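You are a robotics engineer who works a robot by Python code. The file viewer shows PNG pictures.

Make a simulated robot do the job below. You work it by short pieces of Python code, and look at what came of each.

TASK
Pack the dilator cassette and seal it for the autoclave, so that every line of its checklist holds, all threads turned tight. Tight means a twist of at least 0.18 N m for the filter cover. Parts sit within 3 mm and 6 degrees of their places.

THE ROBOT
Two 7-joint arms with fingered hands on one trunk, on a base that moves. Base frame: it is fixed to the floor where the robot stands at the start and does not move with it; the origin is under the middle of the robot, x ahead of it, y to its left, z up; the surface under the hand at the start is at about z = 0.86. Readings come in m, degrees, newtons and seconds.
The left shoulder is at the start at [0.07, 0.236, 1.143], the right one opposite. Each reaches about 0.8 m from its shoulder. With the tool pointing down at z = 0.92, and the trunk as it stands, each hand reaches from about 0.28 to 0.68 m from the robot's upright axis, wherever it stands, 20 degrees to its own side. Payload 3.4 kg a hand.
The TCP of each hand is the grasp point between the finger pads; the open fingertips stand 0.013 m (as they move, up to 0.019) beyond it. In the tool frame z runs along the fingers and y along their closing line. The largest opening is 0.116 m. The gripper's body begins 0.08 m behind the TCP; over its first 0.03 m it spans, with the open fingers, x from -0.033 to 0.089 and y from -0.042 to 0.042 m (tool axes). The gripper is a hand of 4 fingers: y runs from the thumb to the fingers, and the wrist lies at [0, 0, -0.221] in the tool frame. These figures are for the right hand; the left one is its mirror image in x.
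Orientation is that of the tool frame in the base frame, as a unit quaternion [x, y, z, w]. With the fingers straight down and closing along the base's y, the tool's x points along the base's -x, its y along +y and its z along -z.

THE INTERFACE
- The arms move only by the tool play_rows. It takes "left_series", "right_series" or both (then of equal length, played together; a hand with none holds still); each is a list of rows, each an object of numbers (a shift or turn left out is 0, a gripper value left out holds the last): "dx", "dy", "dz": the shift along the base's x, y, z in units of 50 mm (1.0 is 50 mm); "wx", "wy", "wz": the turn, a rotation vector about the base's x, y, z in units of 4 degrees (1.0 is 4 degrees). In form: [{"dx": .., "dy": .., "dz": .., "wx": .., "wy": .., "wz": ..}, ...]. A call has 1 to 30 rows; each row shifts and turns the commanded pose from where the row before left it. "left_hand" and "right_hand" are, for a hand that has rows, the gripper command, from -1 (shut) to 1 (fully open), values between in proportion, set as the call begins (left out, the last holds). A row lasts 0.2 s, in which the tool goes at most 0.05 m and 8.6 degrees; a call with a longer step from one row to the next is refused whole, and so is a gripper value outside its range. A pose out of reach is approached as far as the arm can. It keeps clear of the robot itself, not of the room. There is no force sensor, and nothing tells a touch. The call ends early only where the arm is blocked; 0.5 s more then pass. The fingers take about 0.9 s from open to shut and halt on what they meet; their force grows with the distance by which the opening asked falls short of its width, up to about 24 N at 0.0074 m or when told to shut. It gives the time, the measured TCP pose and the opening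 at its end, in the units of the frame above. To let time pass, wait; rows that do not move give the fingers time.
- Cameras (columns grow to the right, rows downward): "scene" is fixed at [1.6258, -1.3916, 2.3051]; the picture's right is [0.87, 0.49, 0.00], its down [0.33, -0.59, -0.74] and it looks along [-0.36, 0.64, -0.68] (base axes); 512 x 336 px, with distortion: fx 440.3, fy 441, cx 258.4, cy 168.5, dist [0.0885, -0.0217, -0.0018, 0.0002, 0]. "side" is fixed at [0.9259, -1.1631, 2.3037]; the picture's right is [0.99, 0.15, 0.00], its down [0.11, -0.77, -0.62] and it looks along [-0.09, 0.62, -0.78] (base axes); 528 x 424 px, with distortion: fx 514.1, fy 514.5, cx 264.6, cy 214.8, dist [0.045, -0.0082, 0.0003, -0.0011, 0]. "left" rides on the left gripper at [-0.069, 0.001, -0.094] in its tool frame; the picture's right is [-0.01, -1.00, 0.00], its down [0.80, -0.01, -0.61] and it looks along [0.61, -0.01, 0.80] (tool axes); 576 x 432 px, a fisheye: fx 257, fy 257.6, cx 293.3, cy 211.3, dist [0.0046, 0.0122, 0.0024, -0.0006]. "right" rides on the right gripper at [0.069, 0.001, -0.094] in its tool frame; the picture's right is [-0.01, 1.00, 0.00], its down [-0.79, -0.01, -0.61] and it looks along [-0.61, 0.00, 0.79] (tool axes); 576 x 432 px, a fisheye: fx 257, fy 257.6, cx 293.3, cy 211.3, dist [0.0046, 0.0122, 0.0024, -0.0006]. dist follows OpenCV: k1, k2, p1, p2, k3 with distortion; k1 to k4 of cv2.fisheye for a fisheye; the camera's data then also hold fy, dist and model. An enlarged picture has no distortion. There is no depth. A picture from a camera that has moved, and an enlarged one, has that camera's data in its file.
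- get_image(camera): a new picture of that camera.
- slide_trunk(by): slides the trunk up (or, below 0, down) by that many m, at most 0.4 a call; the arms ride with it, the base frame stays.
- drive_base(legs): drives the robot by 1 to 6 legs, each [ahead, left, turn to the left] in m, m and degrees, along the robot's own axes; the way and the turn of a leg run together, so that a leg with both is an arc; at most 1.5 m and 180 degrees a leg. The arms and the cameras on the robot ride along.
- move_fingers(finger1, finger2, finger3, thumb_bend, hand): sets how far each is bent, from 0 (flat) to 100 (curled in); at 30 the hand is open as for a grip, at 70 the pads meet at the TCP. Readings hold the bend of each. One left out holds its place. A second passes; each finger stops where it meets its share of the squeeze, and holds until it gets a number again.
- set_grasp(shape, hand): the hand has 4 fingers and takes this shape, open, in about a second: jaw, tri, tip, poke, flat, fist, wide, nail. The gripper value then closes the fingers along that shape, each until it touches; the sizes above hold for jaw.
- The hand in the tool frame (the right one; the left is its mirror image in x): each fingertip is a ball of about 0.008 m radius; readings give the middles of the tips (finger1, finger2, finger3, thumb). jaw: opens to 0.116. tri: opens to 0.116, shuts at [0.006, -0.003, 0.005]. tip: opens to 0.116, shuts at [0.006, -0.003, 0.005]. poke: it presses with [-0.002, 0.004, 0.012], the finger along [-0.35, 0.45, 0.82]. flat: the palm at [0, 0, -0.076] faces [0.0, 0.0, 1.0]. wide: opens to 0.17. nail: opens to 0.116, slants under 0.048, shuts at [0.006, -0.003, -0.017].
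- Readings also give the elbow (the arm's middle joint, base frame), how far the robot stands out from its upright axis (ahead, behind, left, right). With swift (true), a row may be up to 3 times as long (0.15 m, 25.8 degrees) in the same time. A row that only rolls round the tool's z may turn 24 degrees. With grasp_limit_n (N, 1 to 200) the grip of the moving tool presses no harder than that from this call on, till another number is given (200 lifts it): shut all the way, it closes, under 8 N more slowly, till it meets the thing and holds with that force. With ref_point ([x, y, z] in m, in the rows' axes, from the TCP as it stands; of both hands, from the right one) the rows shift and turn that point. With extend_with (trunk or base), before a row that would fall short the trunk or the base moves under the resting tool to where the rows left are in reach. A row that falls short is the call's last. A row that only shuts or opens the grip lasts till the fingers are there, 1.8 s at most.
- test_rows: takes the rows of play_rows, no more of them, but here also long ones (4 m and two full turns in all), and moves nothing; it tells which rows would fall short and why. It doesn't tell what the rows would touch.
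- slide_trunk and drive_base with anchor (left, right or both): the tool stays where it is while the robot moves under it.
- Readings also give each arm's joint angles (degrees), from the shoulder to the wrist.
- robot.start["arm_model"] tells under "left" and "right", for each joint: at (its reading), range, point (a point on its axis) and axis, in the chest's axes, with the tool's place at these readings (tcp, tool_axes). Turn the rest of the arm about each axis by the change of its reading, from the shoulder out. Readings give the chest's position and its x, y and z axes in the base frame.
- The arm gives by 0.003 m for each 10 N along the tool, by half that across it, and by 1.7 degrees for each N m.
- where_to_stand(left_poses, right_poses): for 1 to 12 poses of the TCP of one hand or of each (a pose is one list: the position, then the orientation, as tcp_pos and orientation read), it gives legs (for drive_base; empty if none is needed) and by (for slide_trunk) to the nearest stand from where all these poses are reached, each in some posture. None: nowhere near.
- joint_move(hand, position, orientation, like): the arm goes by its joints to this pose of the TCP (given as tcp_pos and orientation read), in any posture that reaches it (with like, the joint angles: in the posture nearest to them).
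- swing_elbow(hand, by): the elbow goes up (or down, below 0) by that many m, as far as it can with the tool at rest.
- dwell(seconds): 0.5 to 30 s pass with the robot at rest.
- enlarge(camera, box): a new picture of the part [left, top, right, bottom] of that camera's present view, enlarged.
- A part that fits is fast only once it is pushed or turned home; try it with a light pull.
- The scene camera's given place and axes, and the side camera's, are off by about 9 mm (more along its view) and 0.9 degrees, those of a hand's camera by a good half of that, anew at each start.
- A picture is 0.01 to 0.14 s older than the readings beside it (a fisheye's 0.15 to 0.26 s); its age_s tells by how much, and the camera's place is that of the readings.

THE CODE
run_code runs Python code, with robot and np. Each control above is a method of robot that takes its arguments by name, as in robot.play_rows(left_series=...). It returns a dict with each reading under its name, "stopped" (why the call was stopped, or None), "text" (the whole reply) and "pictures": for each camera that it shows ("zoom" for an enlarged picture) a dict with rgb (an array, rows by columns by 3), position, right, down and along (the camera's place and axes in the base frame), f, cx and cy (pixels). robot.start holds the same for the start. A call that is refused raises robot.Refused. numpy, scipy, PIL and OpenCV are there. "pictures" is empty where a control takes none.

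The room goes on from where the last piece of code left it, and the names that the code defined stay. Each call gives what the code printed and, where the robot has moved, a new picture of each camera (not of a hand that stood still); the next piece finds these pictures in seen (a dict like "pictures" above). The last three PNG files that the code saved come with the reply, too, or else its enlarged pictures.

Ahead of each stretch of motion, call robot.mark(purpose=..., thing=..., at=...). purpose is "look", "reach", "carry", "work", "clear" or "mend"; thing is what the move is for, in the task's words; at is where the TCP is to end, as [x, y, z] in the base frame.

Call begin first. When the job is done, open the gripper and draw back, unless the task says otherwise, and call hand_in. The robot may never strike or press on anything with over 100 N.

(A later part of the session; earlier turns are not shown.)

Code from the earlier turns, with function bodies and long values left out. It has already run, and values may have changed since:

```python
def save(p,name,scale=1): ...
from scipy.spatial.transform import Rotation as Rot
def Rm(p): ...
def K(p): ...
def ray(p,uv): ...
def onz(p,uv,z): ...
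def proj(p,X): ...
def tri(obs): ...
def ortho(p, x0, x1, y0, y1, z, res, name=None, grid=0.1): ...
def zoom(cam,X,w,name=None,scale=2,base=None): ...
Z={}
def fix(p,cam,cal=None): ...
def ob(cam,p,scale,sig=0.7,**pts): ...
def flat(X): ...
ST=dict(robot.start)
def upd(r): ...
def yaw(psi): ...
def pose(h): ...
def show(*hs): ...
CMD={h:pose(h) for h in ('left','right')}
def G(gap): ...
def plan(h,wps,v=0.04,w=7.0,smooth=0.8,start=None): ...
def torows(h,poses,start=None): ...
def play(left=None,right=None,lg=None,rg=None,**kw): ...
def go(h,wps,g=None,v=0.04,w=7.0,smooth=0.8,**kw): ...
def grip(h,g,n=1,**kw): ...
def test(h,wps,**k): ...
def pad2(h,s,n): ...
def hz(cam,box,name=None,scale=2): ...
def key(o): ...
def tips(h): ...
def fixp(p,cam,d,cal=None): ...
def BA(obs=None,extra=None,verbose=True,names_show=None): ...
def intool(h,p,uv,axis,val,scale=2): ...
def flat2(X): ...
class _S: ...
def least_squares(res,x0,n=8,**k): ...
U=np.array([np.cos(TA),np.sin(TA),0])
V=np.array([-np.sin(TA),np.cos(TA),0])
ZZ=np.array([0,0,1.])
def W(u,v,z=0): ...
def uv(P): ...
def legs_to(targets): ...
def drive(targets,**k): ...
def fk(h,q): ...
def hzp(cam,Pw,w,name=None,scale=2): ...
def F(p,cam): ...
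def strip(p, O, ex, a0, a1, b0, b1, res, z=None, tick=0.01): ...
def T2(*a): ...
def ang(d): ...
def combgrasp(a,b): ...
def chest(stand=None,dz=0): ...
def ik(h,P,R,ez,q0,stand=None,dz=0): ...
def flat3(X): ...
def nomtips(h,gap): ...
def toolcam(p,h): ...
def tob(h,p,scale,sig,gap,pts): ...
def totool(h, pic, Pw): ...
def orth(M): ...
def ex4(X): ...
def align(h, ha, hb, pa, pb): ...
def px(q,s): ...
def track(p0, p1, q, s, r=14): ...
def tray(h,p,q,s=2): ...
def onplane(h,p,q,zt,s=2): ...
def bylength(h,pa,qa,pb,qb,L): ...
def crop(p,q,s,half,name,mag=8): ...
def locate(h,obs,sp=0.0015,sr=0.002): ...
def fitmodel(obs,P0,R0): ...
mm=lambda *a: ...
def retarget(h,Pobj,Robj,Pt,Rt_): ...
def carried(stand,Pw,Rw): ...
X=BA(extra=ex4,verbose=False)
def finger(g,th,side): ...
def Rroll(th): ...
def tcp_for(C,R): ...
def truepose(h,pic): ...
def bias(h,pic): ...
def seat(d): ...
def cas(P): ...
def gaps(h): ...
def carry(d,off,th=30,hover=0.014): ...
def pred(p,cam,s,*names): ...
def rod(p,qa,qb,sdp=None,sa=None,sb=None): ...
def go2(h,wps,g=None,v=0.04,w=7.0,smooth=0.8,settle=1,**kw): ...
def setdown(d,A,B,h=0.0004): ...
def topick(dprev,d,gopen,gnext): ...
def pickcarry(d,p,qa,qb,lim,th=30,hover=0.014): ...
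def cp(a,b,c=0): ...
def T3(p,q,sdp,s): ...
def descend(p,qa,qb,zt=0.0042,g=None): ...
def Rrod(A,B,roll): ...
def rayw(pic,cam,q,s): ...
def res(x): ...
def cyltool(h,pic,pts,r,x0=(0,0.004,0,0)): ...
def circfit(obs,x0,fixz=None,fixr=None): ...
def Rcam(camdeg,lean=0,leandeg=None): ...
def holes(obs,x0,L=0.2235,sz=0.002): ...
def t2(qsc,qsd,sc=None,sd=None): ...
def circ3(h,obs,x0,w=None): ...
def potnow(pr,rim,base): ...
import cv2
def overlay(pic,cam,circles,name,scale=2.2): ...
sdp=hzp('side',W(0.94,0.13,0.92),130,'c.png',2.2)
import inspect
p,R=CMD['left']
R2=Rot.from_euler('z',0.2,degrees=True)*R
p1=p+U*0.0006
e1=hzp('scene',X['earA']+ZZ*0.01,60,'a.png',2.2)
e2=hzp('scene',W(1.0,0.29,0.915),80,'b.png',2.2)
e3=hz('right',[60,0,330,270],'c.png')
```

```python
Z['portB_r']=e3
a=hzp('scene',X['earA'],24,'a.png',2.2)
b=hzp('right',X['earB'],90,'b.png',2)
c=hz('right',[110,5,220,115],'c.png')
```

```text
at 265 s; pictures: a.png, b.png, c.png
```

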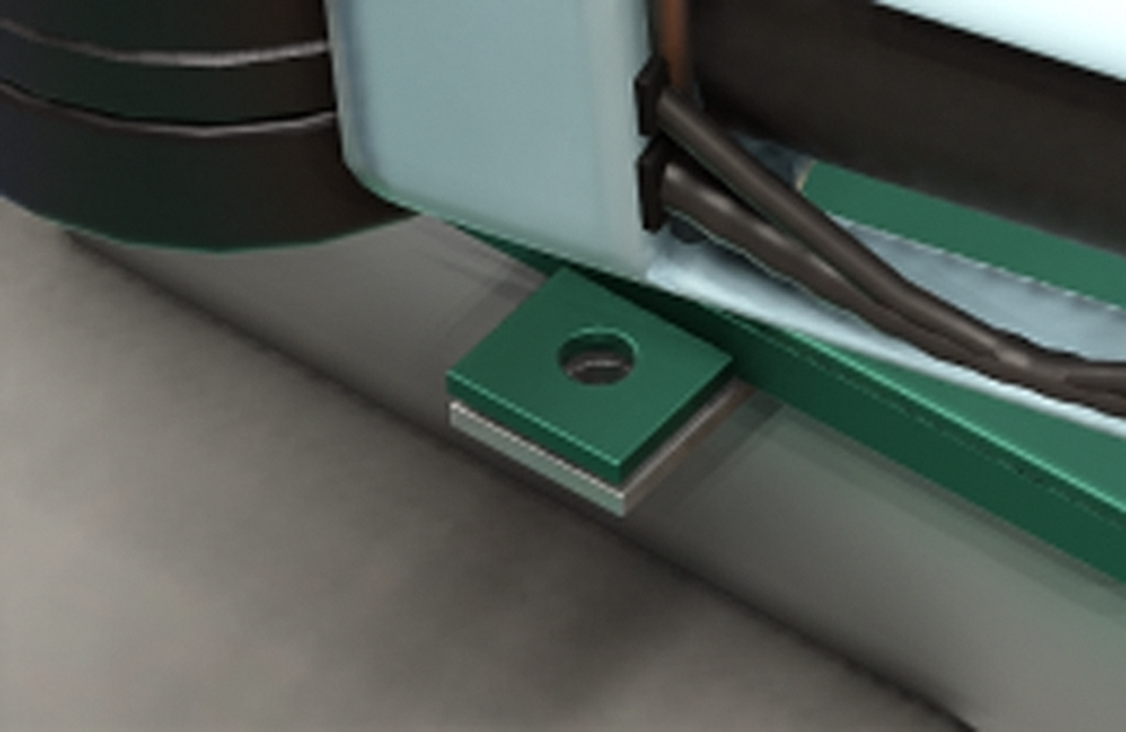

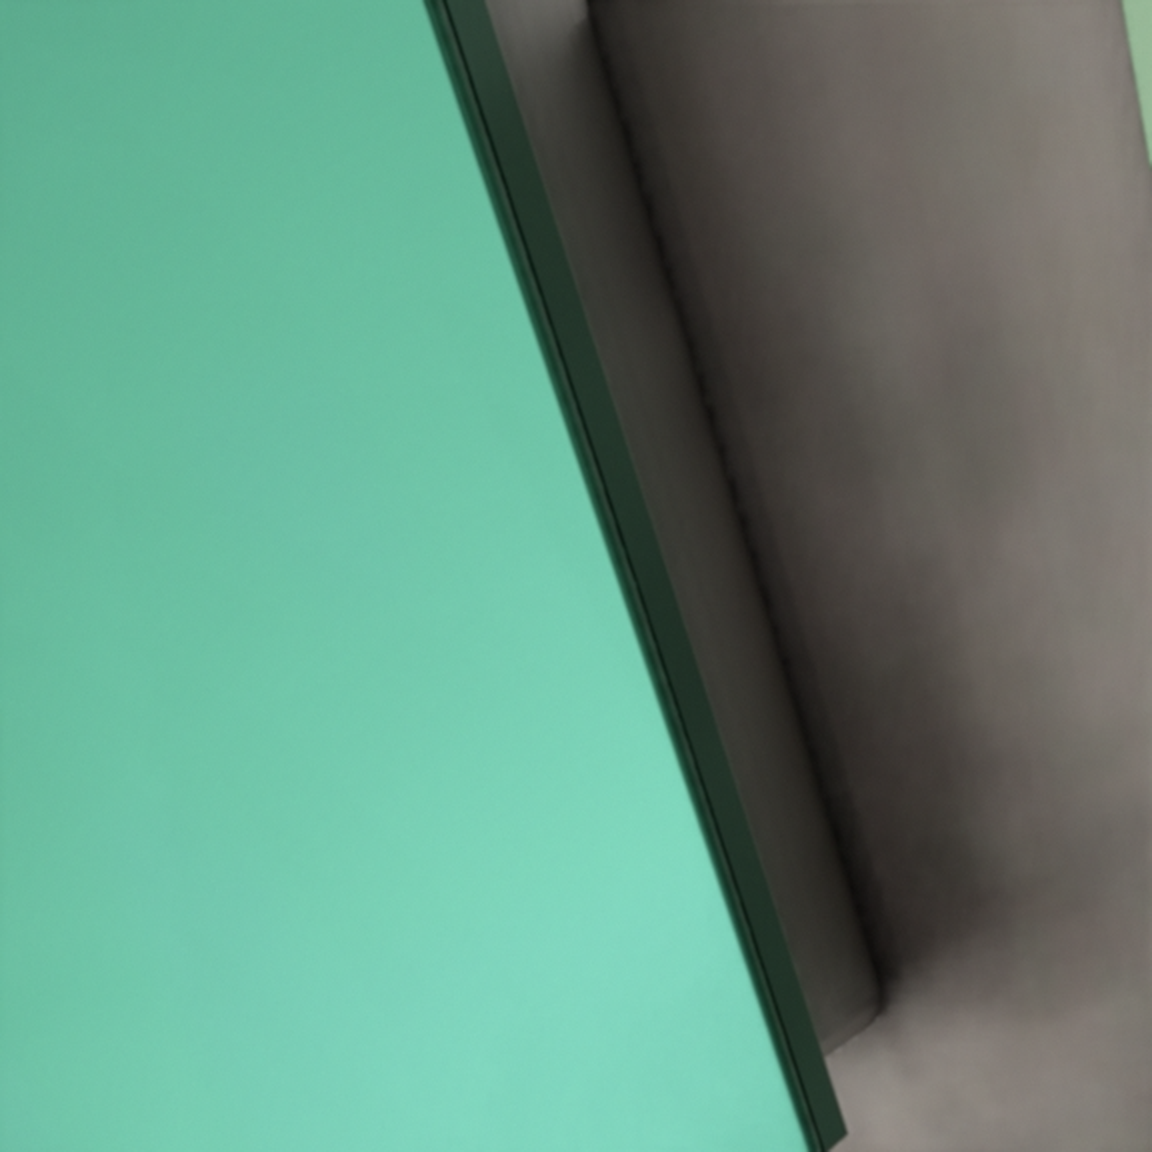

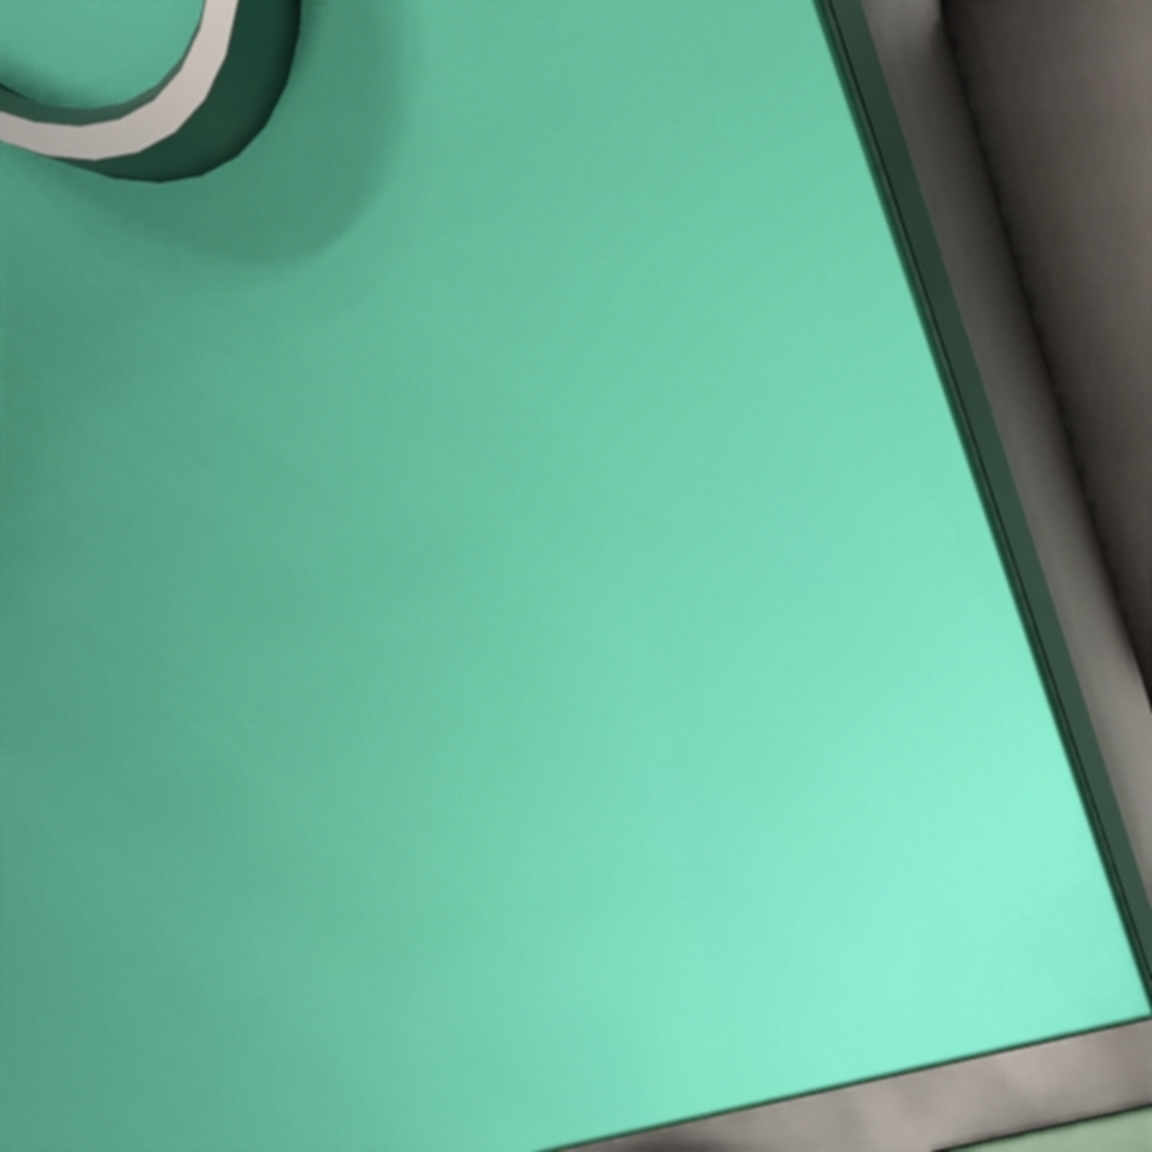

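```python
def test2(L,Rr):
    n=max(len(L),len(Rr)); L=list(L)+[L[-1]]*(n-len(L)); Rr=list(Rr)+[Rr[-1]]*(n-len(Rr))
    k=int(np.ceil(n/30)); idx=list(range(k-1,n,k)); 
    if idx[-1]!=n-1: idx.append(n-1)
    idx=idx[-30:]
    r=robot.test_rows(left_series=torows('left',[L[i] for i in idx]),right_series=torows('right',[Rr[i] for i in idx])); print(r['text'][:900]); return r
pl,Rl=CMD['left']
L=plan('left',[(pl+ZZ*0.05,None,0.02),(W(0.94,-0.20,1.01),None)])
for nm,P,cd in [('w1',W(1.092,-0.042,0.877),180),('w1',W(1.092,-0.042,0.877),200),('w2',W(1.098,0.021,0.877),180)]:
    Rr=[CMD['right']]*4+plan('right',[(P+ZZ*0.1,Rcam(cd)),(P,None)])
    print(nm,cd,len(L),len(Rr)); test2(L,Rr)
    for ez in (0.05,0,-0.05,-0.1): print('  ',ez,ik('right',P,Rcam(cd),ez,ST['right_joint angles']))
```

```text
w1 180 13 18
right hand would fall short: row 15 (row 15: the arm would meet the robot's body; short by 0.016 m and 0.0 degrees; no clear posture reaches the last pose from here; it does with the base 0.071 m ahead and 0.071 to the left; it does with the tool turned by [-15.0, 2.0, 0.0] degrees about the base axes; with extend_with the robot looks for a place from which the rows are in reach)
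left fingertips at the last pose, as now bent (base frame): [[0.913, -0.347, 1.006], [0.918, -0.309, 1.007], [0.895, -0.306, 1.006], [0.89, -0.344, 1.007]]
right fingertips at the last pose, as now bent (base frame): [[1.063, -0.154, 0.872], [1.101, -0.159, 0.872], [1.092, -0.223, 0.872], [1.055, -0.218, 0.873]]
   0.05 (array([  78. ,  -23. ,  -91.1,   84.1, -101.5,   90.7,    4.3]), 5.19, array([1.098, 0.274, 1.091]))
   0 (array([  77. ,  -23. ,  -90.6,   84. , -102.5,   91.5,    4.1]), 5.16, array([1.098, 0.273, 1.087]))
   -0.05 (array([  76. ,  -23. ,  -90.1,   84. , -103.5,   92.3,    3.9]), 5.16, array([1.099, 0.273, 1.083]))
   -0.1 (array([  75. ,  -23. ,  -89.6,   84.1, -104.5,   93.1,    3.7]), 5.16, array([1.1  , 0.273, 1.08 ]))
w1 200 13 18
right hand would fall short: row 15 (row 15: the arm would meet the robot's body; short by 0.015 m and 1.0 degrees; no clear posture reaches the last pose from here; it does with the base 0.071 m ahead and 0.071 to the left; it does with the tool turned by [-15.0, -3.0, 0.0] degrees about the base axes; with extend_with the robot looks for a place from which the rows are in reach)
left fingertips at the last pose, as now bent (base frame): [[0.913, -0.347, 1.006], [0.918, -0.309, 1.007], [0.895, -0.306, 1.006], [0.89, -0.344, 1.007]]
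right fingertips at the last pose, as now bent (base frame): [[1.053, -0.161, 0.872], [1.09, -0.153, 0.872], [1.103, -0.216, 0.872], [1.066, -0.224, 0.873]]
   0.05 (array([  78. ,  -23. ,  -91.1,   84.1, -101.5,   90.7,  -15.7]), 5.19, array([1.098, 0.274, 1.091]))
   0 (array([  77. ,  -23. ,  -90.6,   84. , -102.5,   91.5,  -15.9]), 5.16, array([1.098, 0.273, 1.087]))
   -0.05 (array([  76. ,  -23. ,  -90.1,   84. , -103.5,   92.3,  -16.1]), 5.15, array([1.099, 0.273, 1.083]))
   -0.1 (array([  75. ,  -23. ,  -89.6,   84.1, -104.5,   93.1,  -16.3]), 5.16, array([1.1  , 0.273, 1.08 ]))
w2 180 13 17
every row is in reach
left fingertips at the last pose, as now bent (base frame): [[0.913, -0.347, 1.006], [0.918, -0.309, 1.007], [0.895, -0.306, 1.006], [0.89, -0.344, 1.007]]
right fingertips at the last pose, as now bent (base frame): [[1.078, -0.093, 0.872], [1.115, -0.098, 0.872], [1.107, -0.161, 0.872], [1.069, -0.156, 0.873]]
   0.05 (array([ 102.6,  -15.2, -104.2,   98.1,  -79.8,   71.3,    7.4]), 0.0, array([1.089, 0.311, 1.191]))
   0 (array([ 90.7, -12.9, -97.9,  98.1, -90.4,  82. ,   8.3]), 0.0, array([1.083, 0.322, 1.141]))
   -0.05 (array([  79. ,  -12. ,  -91.4,   98.1, -100.5,   92.4,    7.3]), 0.0, array([1.087, 0.326, 1.091]))
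   -0.1 (array([  66.7,  -12.4,  -84.7,   98.1, -111.5,  102.9,    4.3]), 0.0, array([1.102, 0.32 , 1.041]))
at 265 s; pictures: scene, side
```

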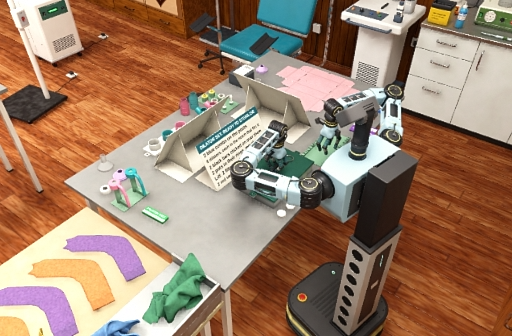

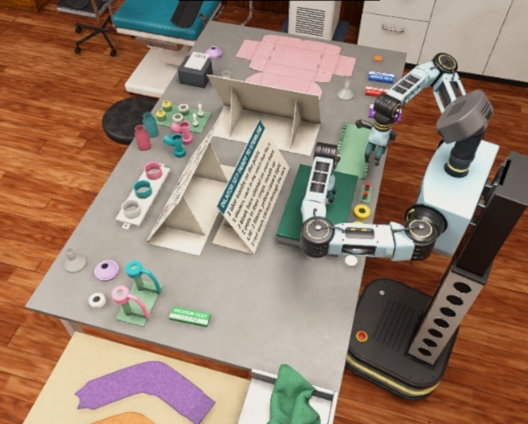

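```python
a=hz('scene',[200,190,440,336],'a.png',2.2)
b=hz('side',[280,220,528,420],'b.png',2.2)
T={'w1':(W(1.092,-0.042,0.877),180),'y2':(W(1.091,0.173,0.877),180),'s1':(W(1.0905,0.246,0.895),180),'s2':(W(1.09,0.29,0.895),180),'pA':(W(0.941,0.023,0.94),180),'pB':(W(0.941,0.233,0.94),180),'eA':(W(0.941,-0.05,0.96),180),'eB':(W(0.94,0.306,0.94),180)}
r=robot.where_to_stand(right_poses=[list(P)+list(Rcam(c).as_quat()) for P,c in T.values()]); print(r['text'][:500])
```

```text
legs: [[0.075, 0.15, 0.0]]
by: 0.2
at 265 s; pictures: scene, side, a.png, b.png
```

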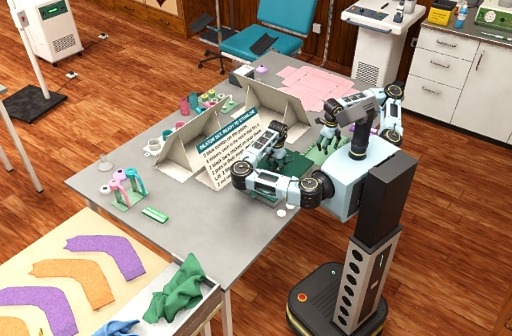

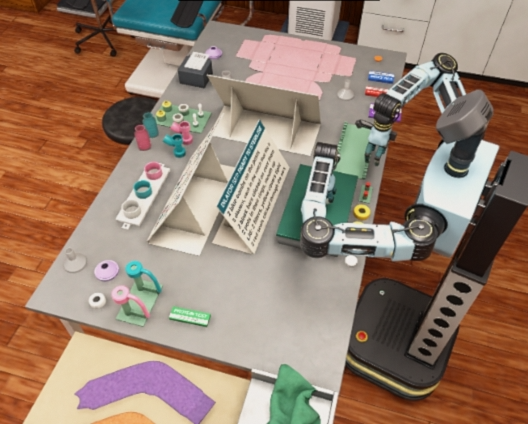

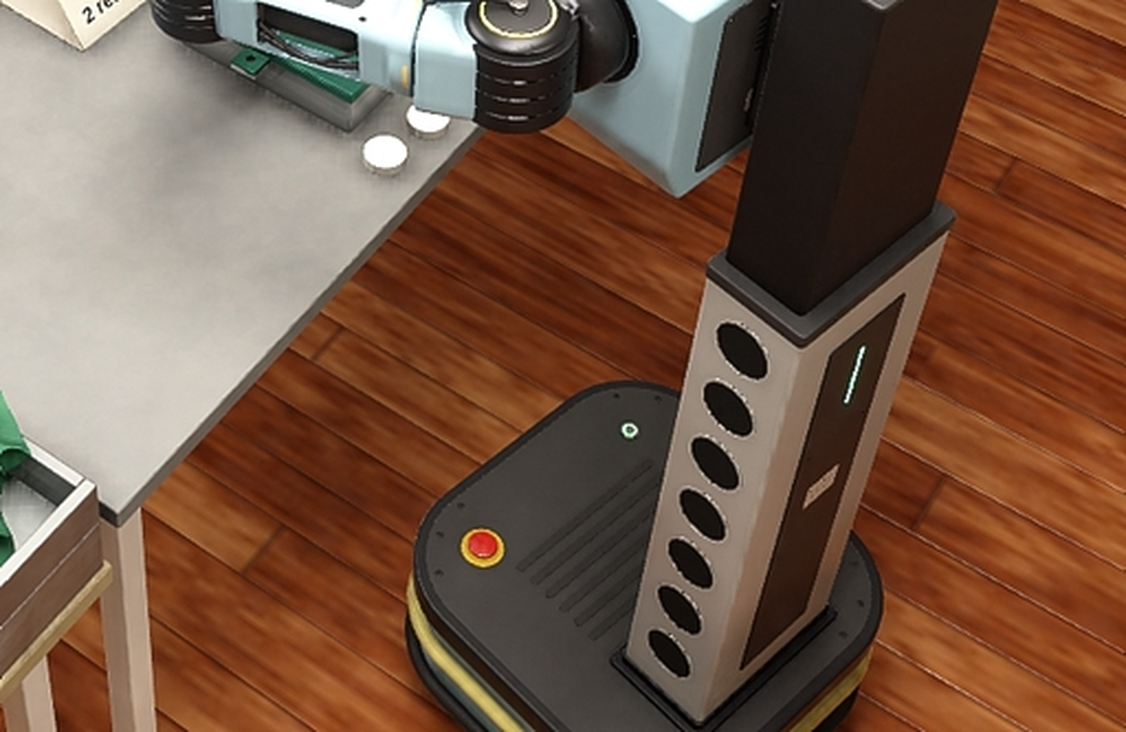

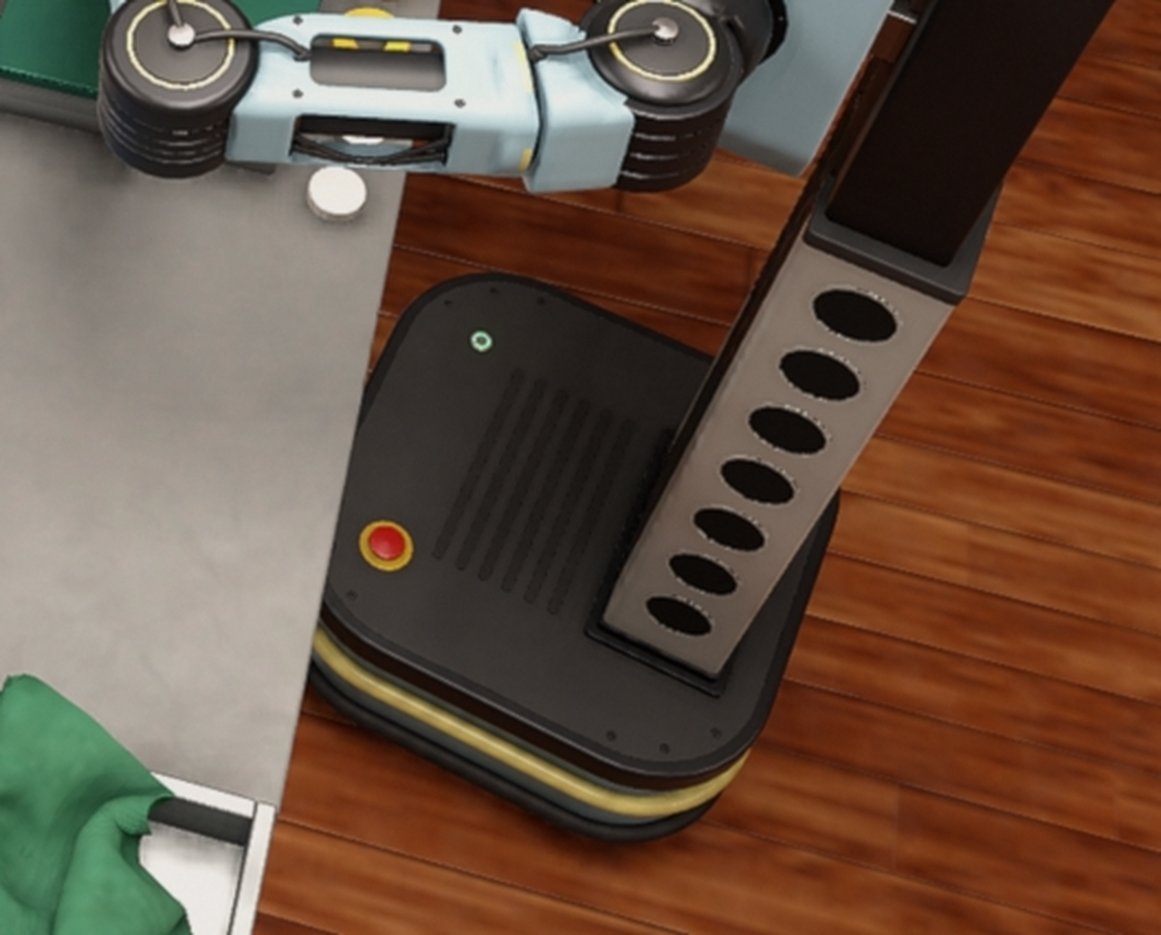

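```python
T['w2']=(W(1.098,0.021,0.877),180); T['y1']=(W(1.091,0.0935,0.877),180)
for st in [(1.373,0.03,167.3),(1.373,0.015,167.3),(1.38,0.02,167.3)]:
    print(st)
    for k,(P,c) in T.items():
        print('  ',k,*ik('right',P,Rcam(c),0.03,[100,20,-95,110,-80,85,0],stand=st))
```

```text
(1.373, 0.03, 167.3)
   w1 [  97.7  -11.3 -102.2   99.5  -84.5   75.3    6.6] 0.0 [1.087 0.254 1.173]
   y2 [  99.1   35.6 -107.5  131.5  -92.3   76.    -7.6] 0.0 [1.158 0.461 1.173]
   s1 [ 101.8   53.3 -107.7  135.8  -90.8   79.3  -21.2] 0.0 [1.225 0.514 1.173]
   s2 [ 105.4   62.5 -111.9  136.   -90.8   79.3  -30.5] 0.0 [1.266 0.532 1.173]
   pA [ 96.6  -3.4 -94.2  76.6 -82.4  87.1 -23.1] 0.0 [1.086 0.291 1.173]
   pB [ 97.6  33.6 -96.2  98.5 -83.9  87.2 -38.4] 0.0 [1.152 0.453 1.173]
   eA [ 96.8 -19.5 -90.6  58.7 -82.9  90.9 -24.5] 0.0 [1.093 0.214 1.173]
   eB [ 98.8  43.5 -98.   98.5 -83.9  87.2 -48.3] 0.0 [1.186 0.486 1.173]
   w2 [  97.4    1.8 -102.8  113.   -87.8   75.6    7.3] 0.0 [1.089 0.316 1.173]
   y1 [  97.8   17.5 -104.5  122.9  -90.2   75.8    1.8] 0.0 [1.11  0.388 1.173]
(1.373, 0.015, 167.3)
   w1 [  97.6   -8.2 -102.3  102.7  -85.3   75.3    6.7] 0.0 [1.086 0.254 1.173]
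   y2 [  99.6   39.  -108.3  132.6  -92.6   76.   -10. ] 0.0 [1.17  0.458 1.173]
   s1 [ 102.9   56.6 -108.9  136.1  -90.8   79.3  -24.3] 0.0 [1.239 0.506 1.173]
   s2 [ 107.2   65.4 -113.8  135.7  -90.7   79.3  -33.8] 0.0 [1.28  0.522 1.173]
   pA [ 96.6  -0.4 -94.2  79.3 -82.6  87.1 -23.4] 0.0 [1.088 0.29  1.173]
   pB [ 97.9  35.9 -96.5  98.8 -83.9  87.2 -40.2] 0.0 [1.159 0.446 1.173]
   eA [ 96.6 -15.9 -90.4  63.  -83.2  91.  -23.8] 0.0 [1.09  0.216 1.173]
   eB [ 99.1  45.3 -98.5  98.1 -83.9  87.2 -50.5] 0.0 [1.192 0.477 1.173]
   w2 [  97.5    5.  -103.   115.6  -88.4   75.6    6.8] 0.0 [1.092 0.317 1.173]
   y1 [  97.9   20.8 -104.9  124.9  -90.6   75.8    0.4] 0.0 [1.118 0.388 1.173]
(1.38, 0.02, 167.3)
   w1 [  97.7   -9.2 -102.4  100.3  -84.7   75.3    5.3] 0.0 [1.093 0.254 1.173]
   y2 [  99.4   37.4 -107.9  130.8  -92.1   76.   -10.3] 0.0 [1.172 0.457 1.173]
   s1 [ 102.2   54.7 -108.2  134.4  -90.5   79.3  -24. ] 0.0 [1.238 0.507 1.173]
   s2 [ 105.9   63.4 -112.5  134.2  -90.5   79.3  -33.2] 0.0 [1.277 0.524 1.173]
   pA [ 96.6  -2.2 -94.4  76.2 -82.3  87.1 -24.7] 0.0 [1.094 0.287 1.173]
   pB [ 97.7  34.1 -96.5  96.7 -83.8  87.2 -40.6] 0.0 [1.16  0.445 1.173]
   eA [ 96.8 -18.  -90.8  58.9 -82.9  90.9 -25.7] 0.0 [1.098 0.211 1.173]
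   eB [ 98.8  43.5 -98.3  96.2 -83.8  87.2 -50.6] 0.0 [1.193 0.476 1.173]
   w2 [  97.5    4.  -103.   113.4  -87.9   75.6    5.6] 0.0 [1.098 0.317 1.173]
   y1 [  97.9   19.6 -104.8  122.8  -90.2   75.8   -0.4] 0.0 [1.122 0.387 1.173]
at 265 s; pictures: none, as the robot has not moved
```

```python
pl,Rl=CMD['left']
park=W(0.935,-0.125,1.0)
robot.mark(purpose='clear',thing='lid',at=list(park))
play(left=[(pl+ZZ*0.002,Rl),(pl+ZZ*0.004,Rl)],lg=G(0.045))
go2('left',[(pl+ZZ*0.05,None,0.02),(park,None)],settle=0)
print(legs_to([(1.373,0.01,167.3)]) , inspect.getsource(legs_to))
```

```text
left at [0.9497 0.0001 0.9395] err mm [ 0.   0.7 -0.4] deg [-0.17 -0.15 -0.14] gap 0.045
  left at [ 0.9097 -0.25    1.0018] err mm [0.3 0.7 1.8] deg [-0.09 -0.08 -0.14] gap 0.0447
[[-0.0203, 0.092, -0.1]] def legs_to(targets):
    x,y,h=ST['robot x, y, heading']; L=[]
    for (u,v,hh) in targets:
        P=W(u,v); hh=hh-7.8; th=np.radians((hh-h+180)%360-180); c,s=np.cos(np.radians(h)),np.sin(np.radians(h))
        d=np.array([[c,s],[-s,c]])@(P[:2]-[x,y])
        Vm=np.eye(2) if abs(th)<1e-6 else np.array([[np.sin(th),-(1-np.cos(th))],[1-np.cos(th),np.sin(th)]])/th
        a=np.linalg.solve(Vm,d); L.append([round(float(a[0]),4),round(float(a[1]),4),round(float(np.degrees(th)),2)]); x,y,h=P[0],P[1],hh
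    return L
at 270 s; pictures: scene, left, side
```

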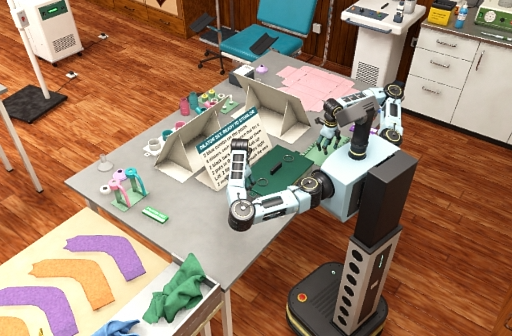

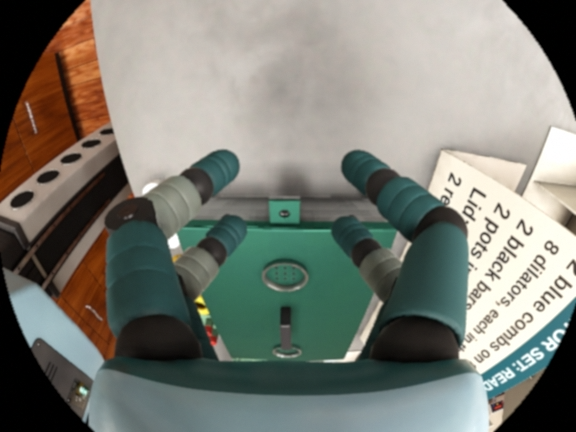

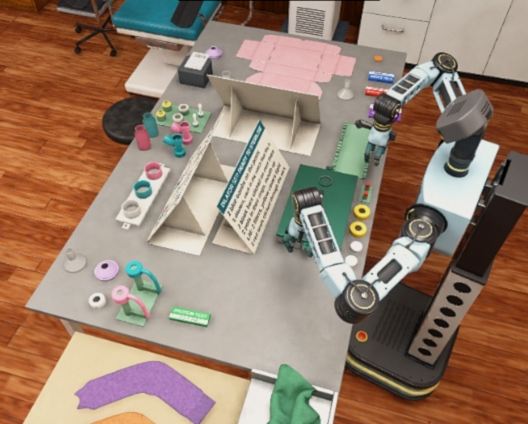

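```python
show()
Z['pA_l']=hz('left',[235,190,335,300],'a.png')
Z['row_sd']=hzp('side',W(1.09,0.07,0.87),88,'b.png',2.2)
Z['lid_sc2']=hzp('scene',W(0.97,0.13,0.92),100,'c.png',2.2)
```

```text
left [ 0.9097 -0.25    1.0018] ypr [-97.7   -0.08   0.09] gap 0.0447 q [88.4, 80.9, -72.9, 123.6, -81.5, 103.2, 56.3] elbow [1.0642, -0.5028, 1.1532]
right [1.1262 0.1816 1.001 ] ypr [-18.06  -0.11   0.02] gap 0.0487 q [110.0, 57.2, -92.6, 135.3, -72.3, 92.3, -14.2] elbow [1.3127, 0.4266, 1.2017]
base [1.3748, -0.0831, 159.6] chest [1.3702, -0.0812, 1.1435] t 269.5
at 270 s; pictures: a.png, b.png, c.png
```

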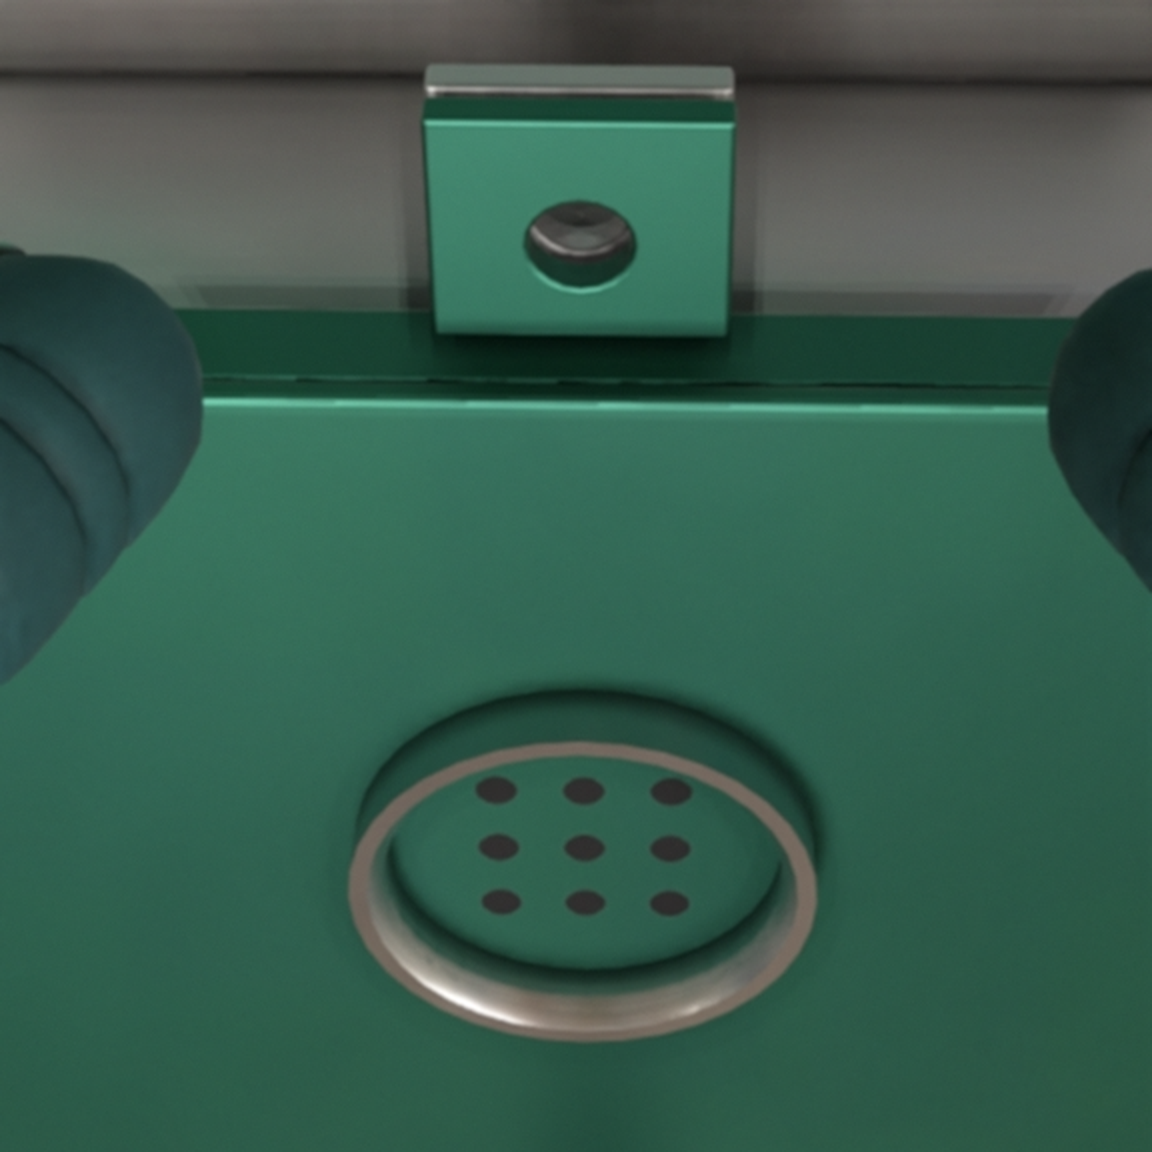

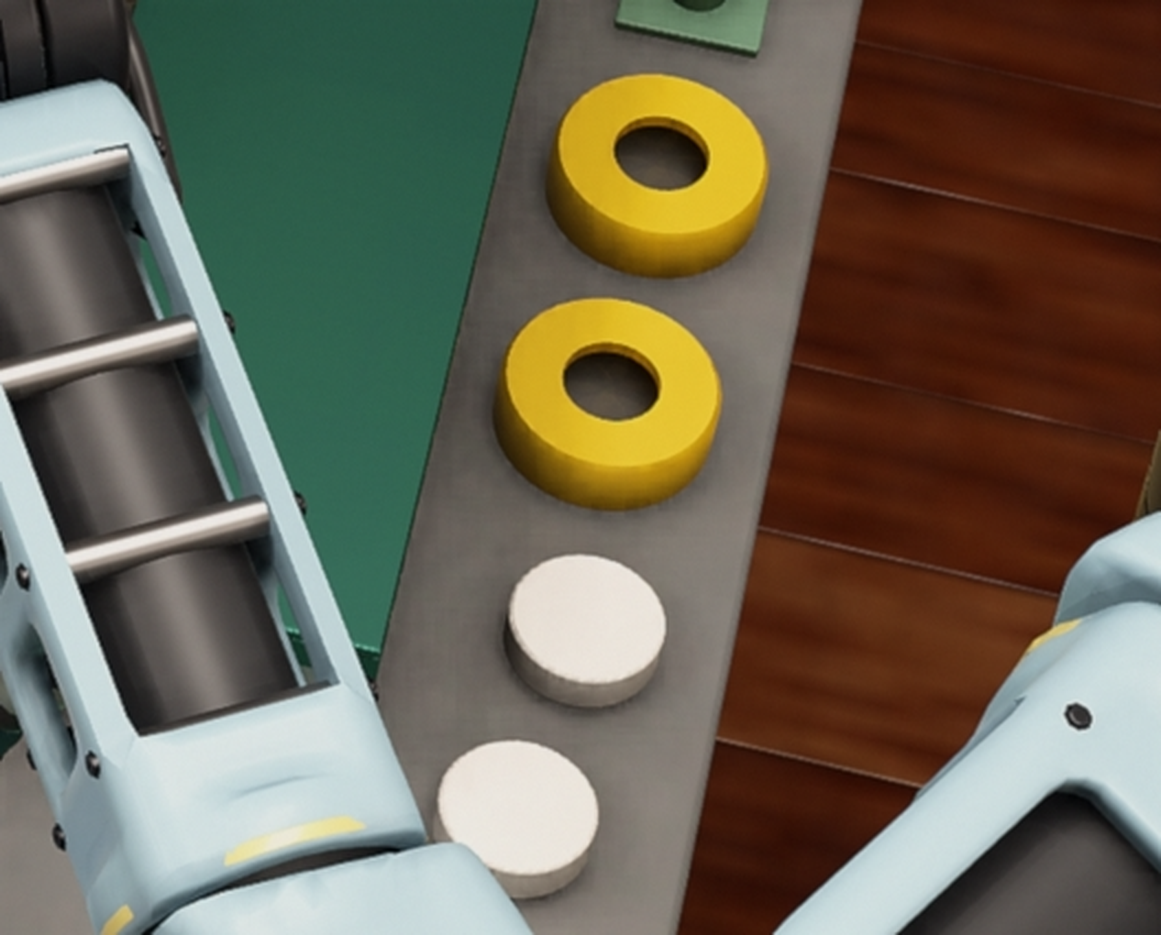

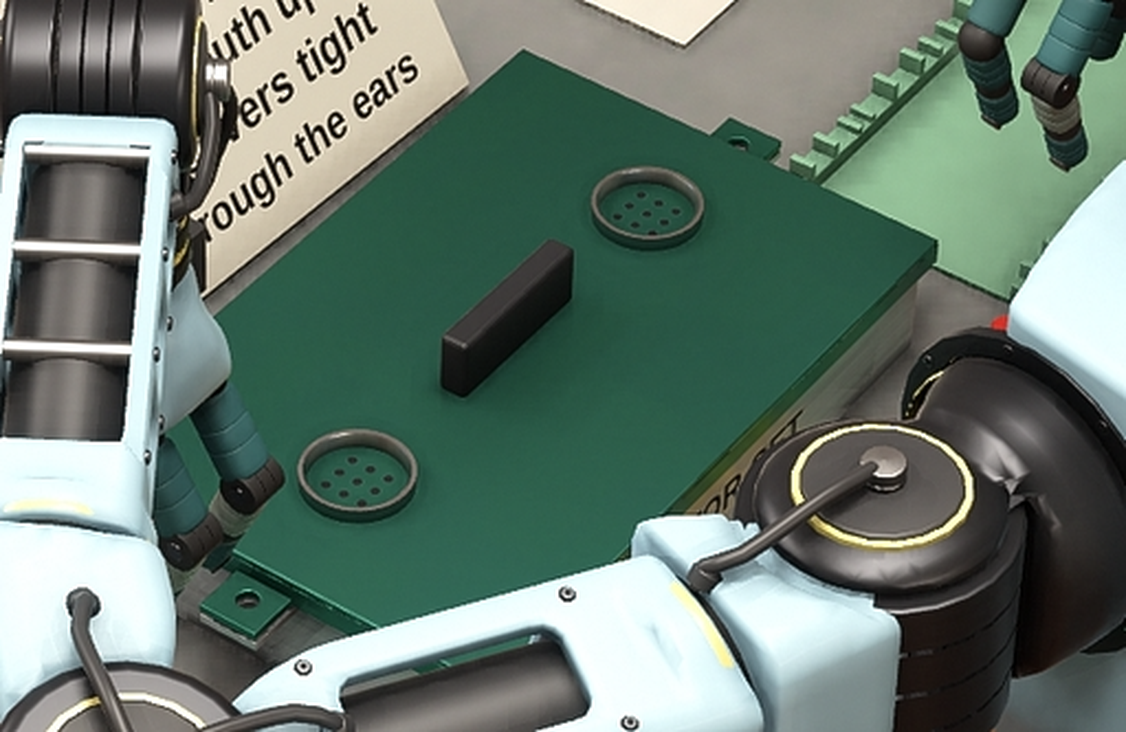

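```python
sc=Z['lid_sc2']; sd=Z['row_sd']; pl_=Z['pA_l']
for nm,q,z in [('pA',(357,481),0.9212),('pB',(647,214),0.9212),('eA',(247,598),0.912),('c_mp',(523,50),0.9212),('c_pp',(937,240),0.9212)]: print(nm,uv(onz(F(sc,'scene'),px(q,2.2),z)).round(4))
for nm,q,z in [('pA l',(585,848),0.9212),('eA l',(580,246),0.912)]: print(nm,uv(onz(F(pl_,'left'),px(q,2),z)).round(4))
for nm,q,z in [('pB r',(436,299),0.9212),('eB r',(750,213),0.912)]: print(nm,uv(onz(F(Z['portB_r'],'right'),px(q,2),z)).round(4))
def edgepts(pic,seed,scale,tol,n=24,rmax=400):
    """march from seed till colour leaves the seed's; gives points in the saved picture's pixels"""
    im=cv2.GaussianBlur(pic['rgb'].astype(np.float32),(0,0),0.7); c=px(seed,scale); from scipy.ndimage import map_coordinates as mc
    out=[]
    for t in np.linspace(0,2*np.pi,n,endpoint=False):
        rr=np.arange(0,rmax/scale,0.25); xs=c[0]+rr*np.cos(t); ys=c[1]+rr*np.sin(t)
        v=np.c_[[mc(im[:,:,k],[ys,xs],order=1,mode='nearest') for k in range(3)]].T
        d=np.linalg.norm(v-v[0],axis=1); i=np.argmax(d>tol)
        out.append(((xs[i]+.5)*scale-.5,(ys[i]+.5)*scale-.5))
    return out
w1p=edgepts(sd,(518,805),2.2,70); w2p=edgepts(sd,(587,619),2.2,70)
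xw1=circfit([(sd,'side',2.2,w1p)],np.r_[W(1.09,-0.04,0.874),0.02],fixz=0.874)
xw2=circfit([(sd,'side',2.2,w2p)],np.r_[W(1.09,0.02,0.874),0.02],fixz=0.874)
w2l=[(405,550),(430,450),(490,398),(560,392),(680,433),(780,510),(870,625),(935,770),(947,870),(925,965),(860,1017),(790,1023),(680,985),(560,890),(460,750),(415,630)]
circfit([(Z['w2_l'],'left',2,w2l)],xw2,fixz=0.874)
circfit([(Z['w2_l'],'left',2,w2l),(sd,'side',2.2,w2p)],xw2)
y1l=[(331,570),(370,450),(450,397),(550,381),(680,405),(800,465),(920,570),(997,860),(920,955),(820,986),(680,966),(550,910),(430,800),(355,675)]
y1s=[(502,378),(721,390),(608,298),(612,466),(530,325),(690,328),(535,443),(690,445)]
y2s=[(555,150),(767,160),(655,74),(660,236)]
xy1=circfit([(Z['y1_l'],'left',2,y1l),(sd,'side',2.2,y1s)],np.r_[W(1.09,0.09,0.879),0.03])
xy2=circfit([(sd,'side',2.2,y2s)],np.r_[W(1.09,0.17,0.879),0.03],fixz=xy1[2])
ro=[(348,888),(370,830),(450,770),(583,741),(700,765),(790,825),(818,890),(790,965),(700,1025),(585,1042),(470,1025),(375,960)]
ri=[(369,885),(390,830),(460,782),(583,755),(695,778),(770,828),(797,890),(770,958),(690,1010),(585,1030),(480,1012),(395,955)]
c=onz(F(pl_,'left'),px((585,848),2),0.9212)
for z in (0.927,0.928,0.929): 
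    circfit([(pl_,'left',2,ro)],np.r_[c,0.024],fixz=z); circfit([(pl_,'left',2,ri)],np.r_[c,0.024],fixz=z)
circfit([(pl_,'left',2,[(388,845),(420,912),(500,955),(585,970),(680,953),(750,912),(781,860)])],np.r_[c,0.022],fixz=0.9212)
```

```text
pA [0.9402 0.024  0.9212]
pB [0.9403 0.2337 0.9212]
eA [ 0.9398 -0.049   0.912 ]
c_mp [0.8324 0.2939 0.9212]
c_pp [1.0491 0.2946 0.9212]
pA l [0.9406 0.0249 0.9212]
eA l [ 0.9405 -0.0497  0.912 ]
pB r [0.9403 0.2305 0.9212]
eB r [0.9401 0.3037 0.912 ]
centre [ 1.0916 -0.0413  0.874 ] dia 39.5 rms 0.15
centre [1.0985 0.0207 0.874 ] dia 39.3 rms 0.1
centre [1.0967 0.0201 0.874 ] dia 39.7 rms 0.05
centre [1.0976 0.0205 0.8734] dia 39.7 rms 0.51
centre [1.0911 0.0936 0.878 ] dia 55.8 rms 0.45
centre [1.0909 0.1739 0.878 ] dia 56.6 rms 0.1
centre [0.9406 0.0265 0.927 ] dia 49.7 rms 0.2
centre [0.9407 0.0261 0.927 ] dia 45.2 rms 0.19
centre [0.9406 0.0252 0.928 ] dia 49.4 rms 0.2
centre [0.9406 0.0249 0.928 ] dia 44.9 rms 0.19
centre [0.9405 0.0239 0.929 ] dia 49.1 rms 0.2
centre [0.9406 0.0236 0.929 ] dia 44.7 rms 0.19
centre [0.9407 0.0248 0.9212] dia 42.2 rms 0.14
at 270 s; pictures: none, as the robot has not moved
```

```python
X['w1']=W(1.0913,-0.0415,0.874); X['w2']=W(1.0977,0.0205,0.874); X['y1']=W(1.0911,0.0936,0.878); X['y2']=W(1.0909,0.1737,0.878)
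X['pA']=W(0.9405,0.0236,0.9212); X['pB']=W(0.9403,0.2328,0.9212)
BI=U*0.001+V*0.0015
pre=X['w2']-BI+ZZ*0.035
robot.mark(purpose='reach',thing='filter',at=list(pre))
drive([(1.373,0.01,167.3)])
show()
test('right',[(pre+ZZ*0.05,Rcam(180)),(pre,None,0.025),(pre-ZZ*0.033,None)])
```

```text
[[-0.0203, 0.092, -0.1]]
base uv [1.3727 0.0111 0.    ] 167.5 [0.443, 0.263, 0.571, 0.51]
left [ 0.8953 -0.3446  1.0012] ypr [-97.7    0.09   0.08] gap 0.0447 q [88.4, 81.0, -72.9, 123.6, -81.5, 103.1, 56.2] elbow [1.0554, -0.595, 1.1514]
right [1.1136 0.0859 1.0005] ypr [-18.19  -0.11   0.02] gap 0.0487 q [110.0, 57.2, -92.6, 135.3, -72.3, 92.3, -14.2] elbow [1.301, 0.3287, 1.2005]
base [1.3615, -0.1753, 159.7] chest [1.3579, -0.1765, 1.1438] t 271.1
every row is in reach
right fingertips at the last pose, as now bent (base frame): [[1.074, -0.095, 0.871], [1.112, -0.1, 0.871], [1.103, -0.163, 0.871], [1.066, -0.158, 0.872]]
at 271 s; pictures: scene, right, left, side
```

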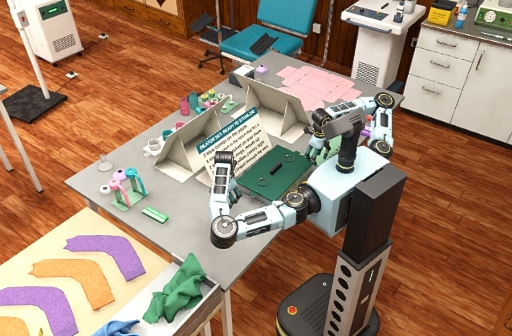

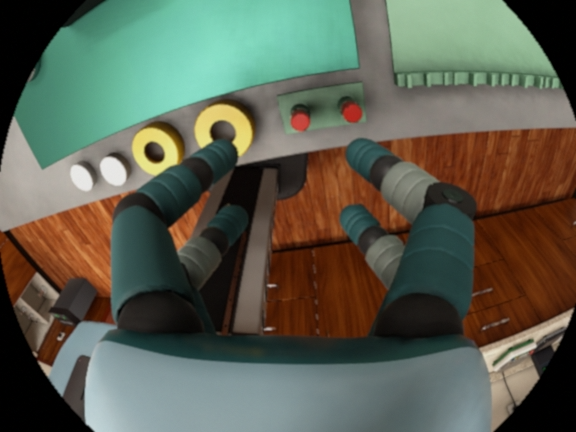

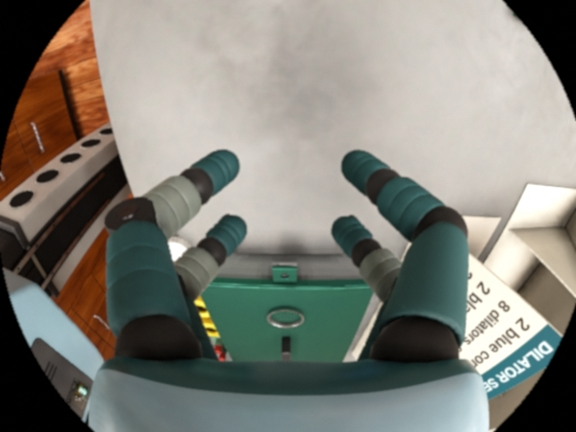

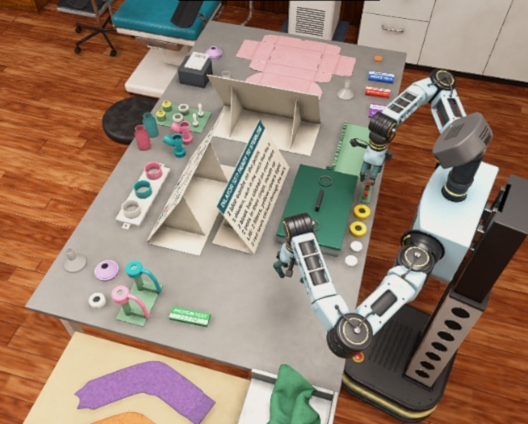

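```python
Z['seal_r3']=hz('right',[265,65,385,165],'a.png')
go2('right',[(pre+ZZ*0.05,Rcam(180)),(pre,None,0.025)],g=G(0.038),settle=2)
Z['w2_r']=hz('right',[200,90,380,270],'b.png'); gaps('right')
```

```text
right at [ 1.0892 -0.129   0.9094] err mm [0.1 1.  0.4] deg [-0.01 -0.11  0.12] gap 0.0387
gaps 38.5 37.9 mid 0.2 -0.1 z [3.8 4.4 3.9 3.4] [57.0, 57.0, 57.0, 57.0]
at 274 s; pictures: scene, right, side, a.png, b.png
```

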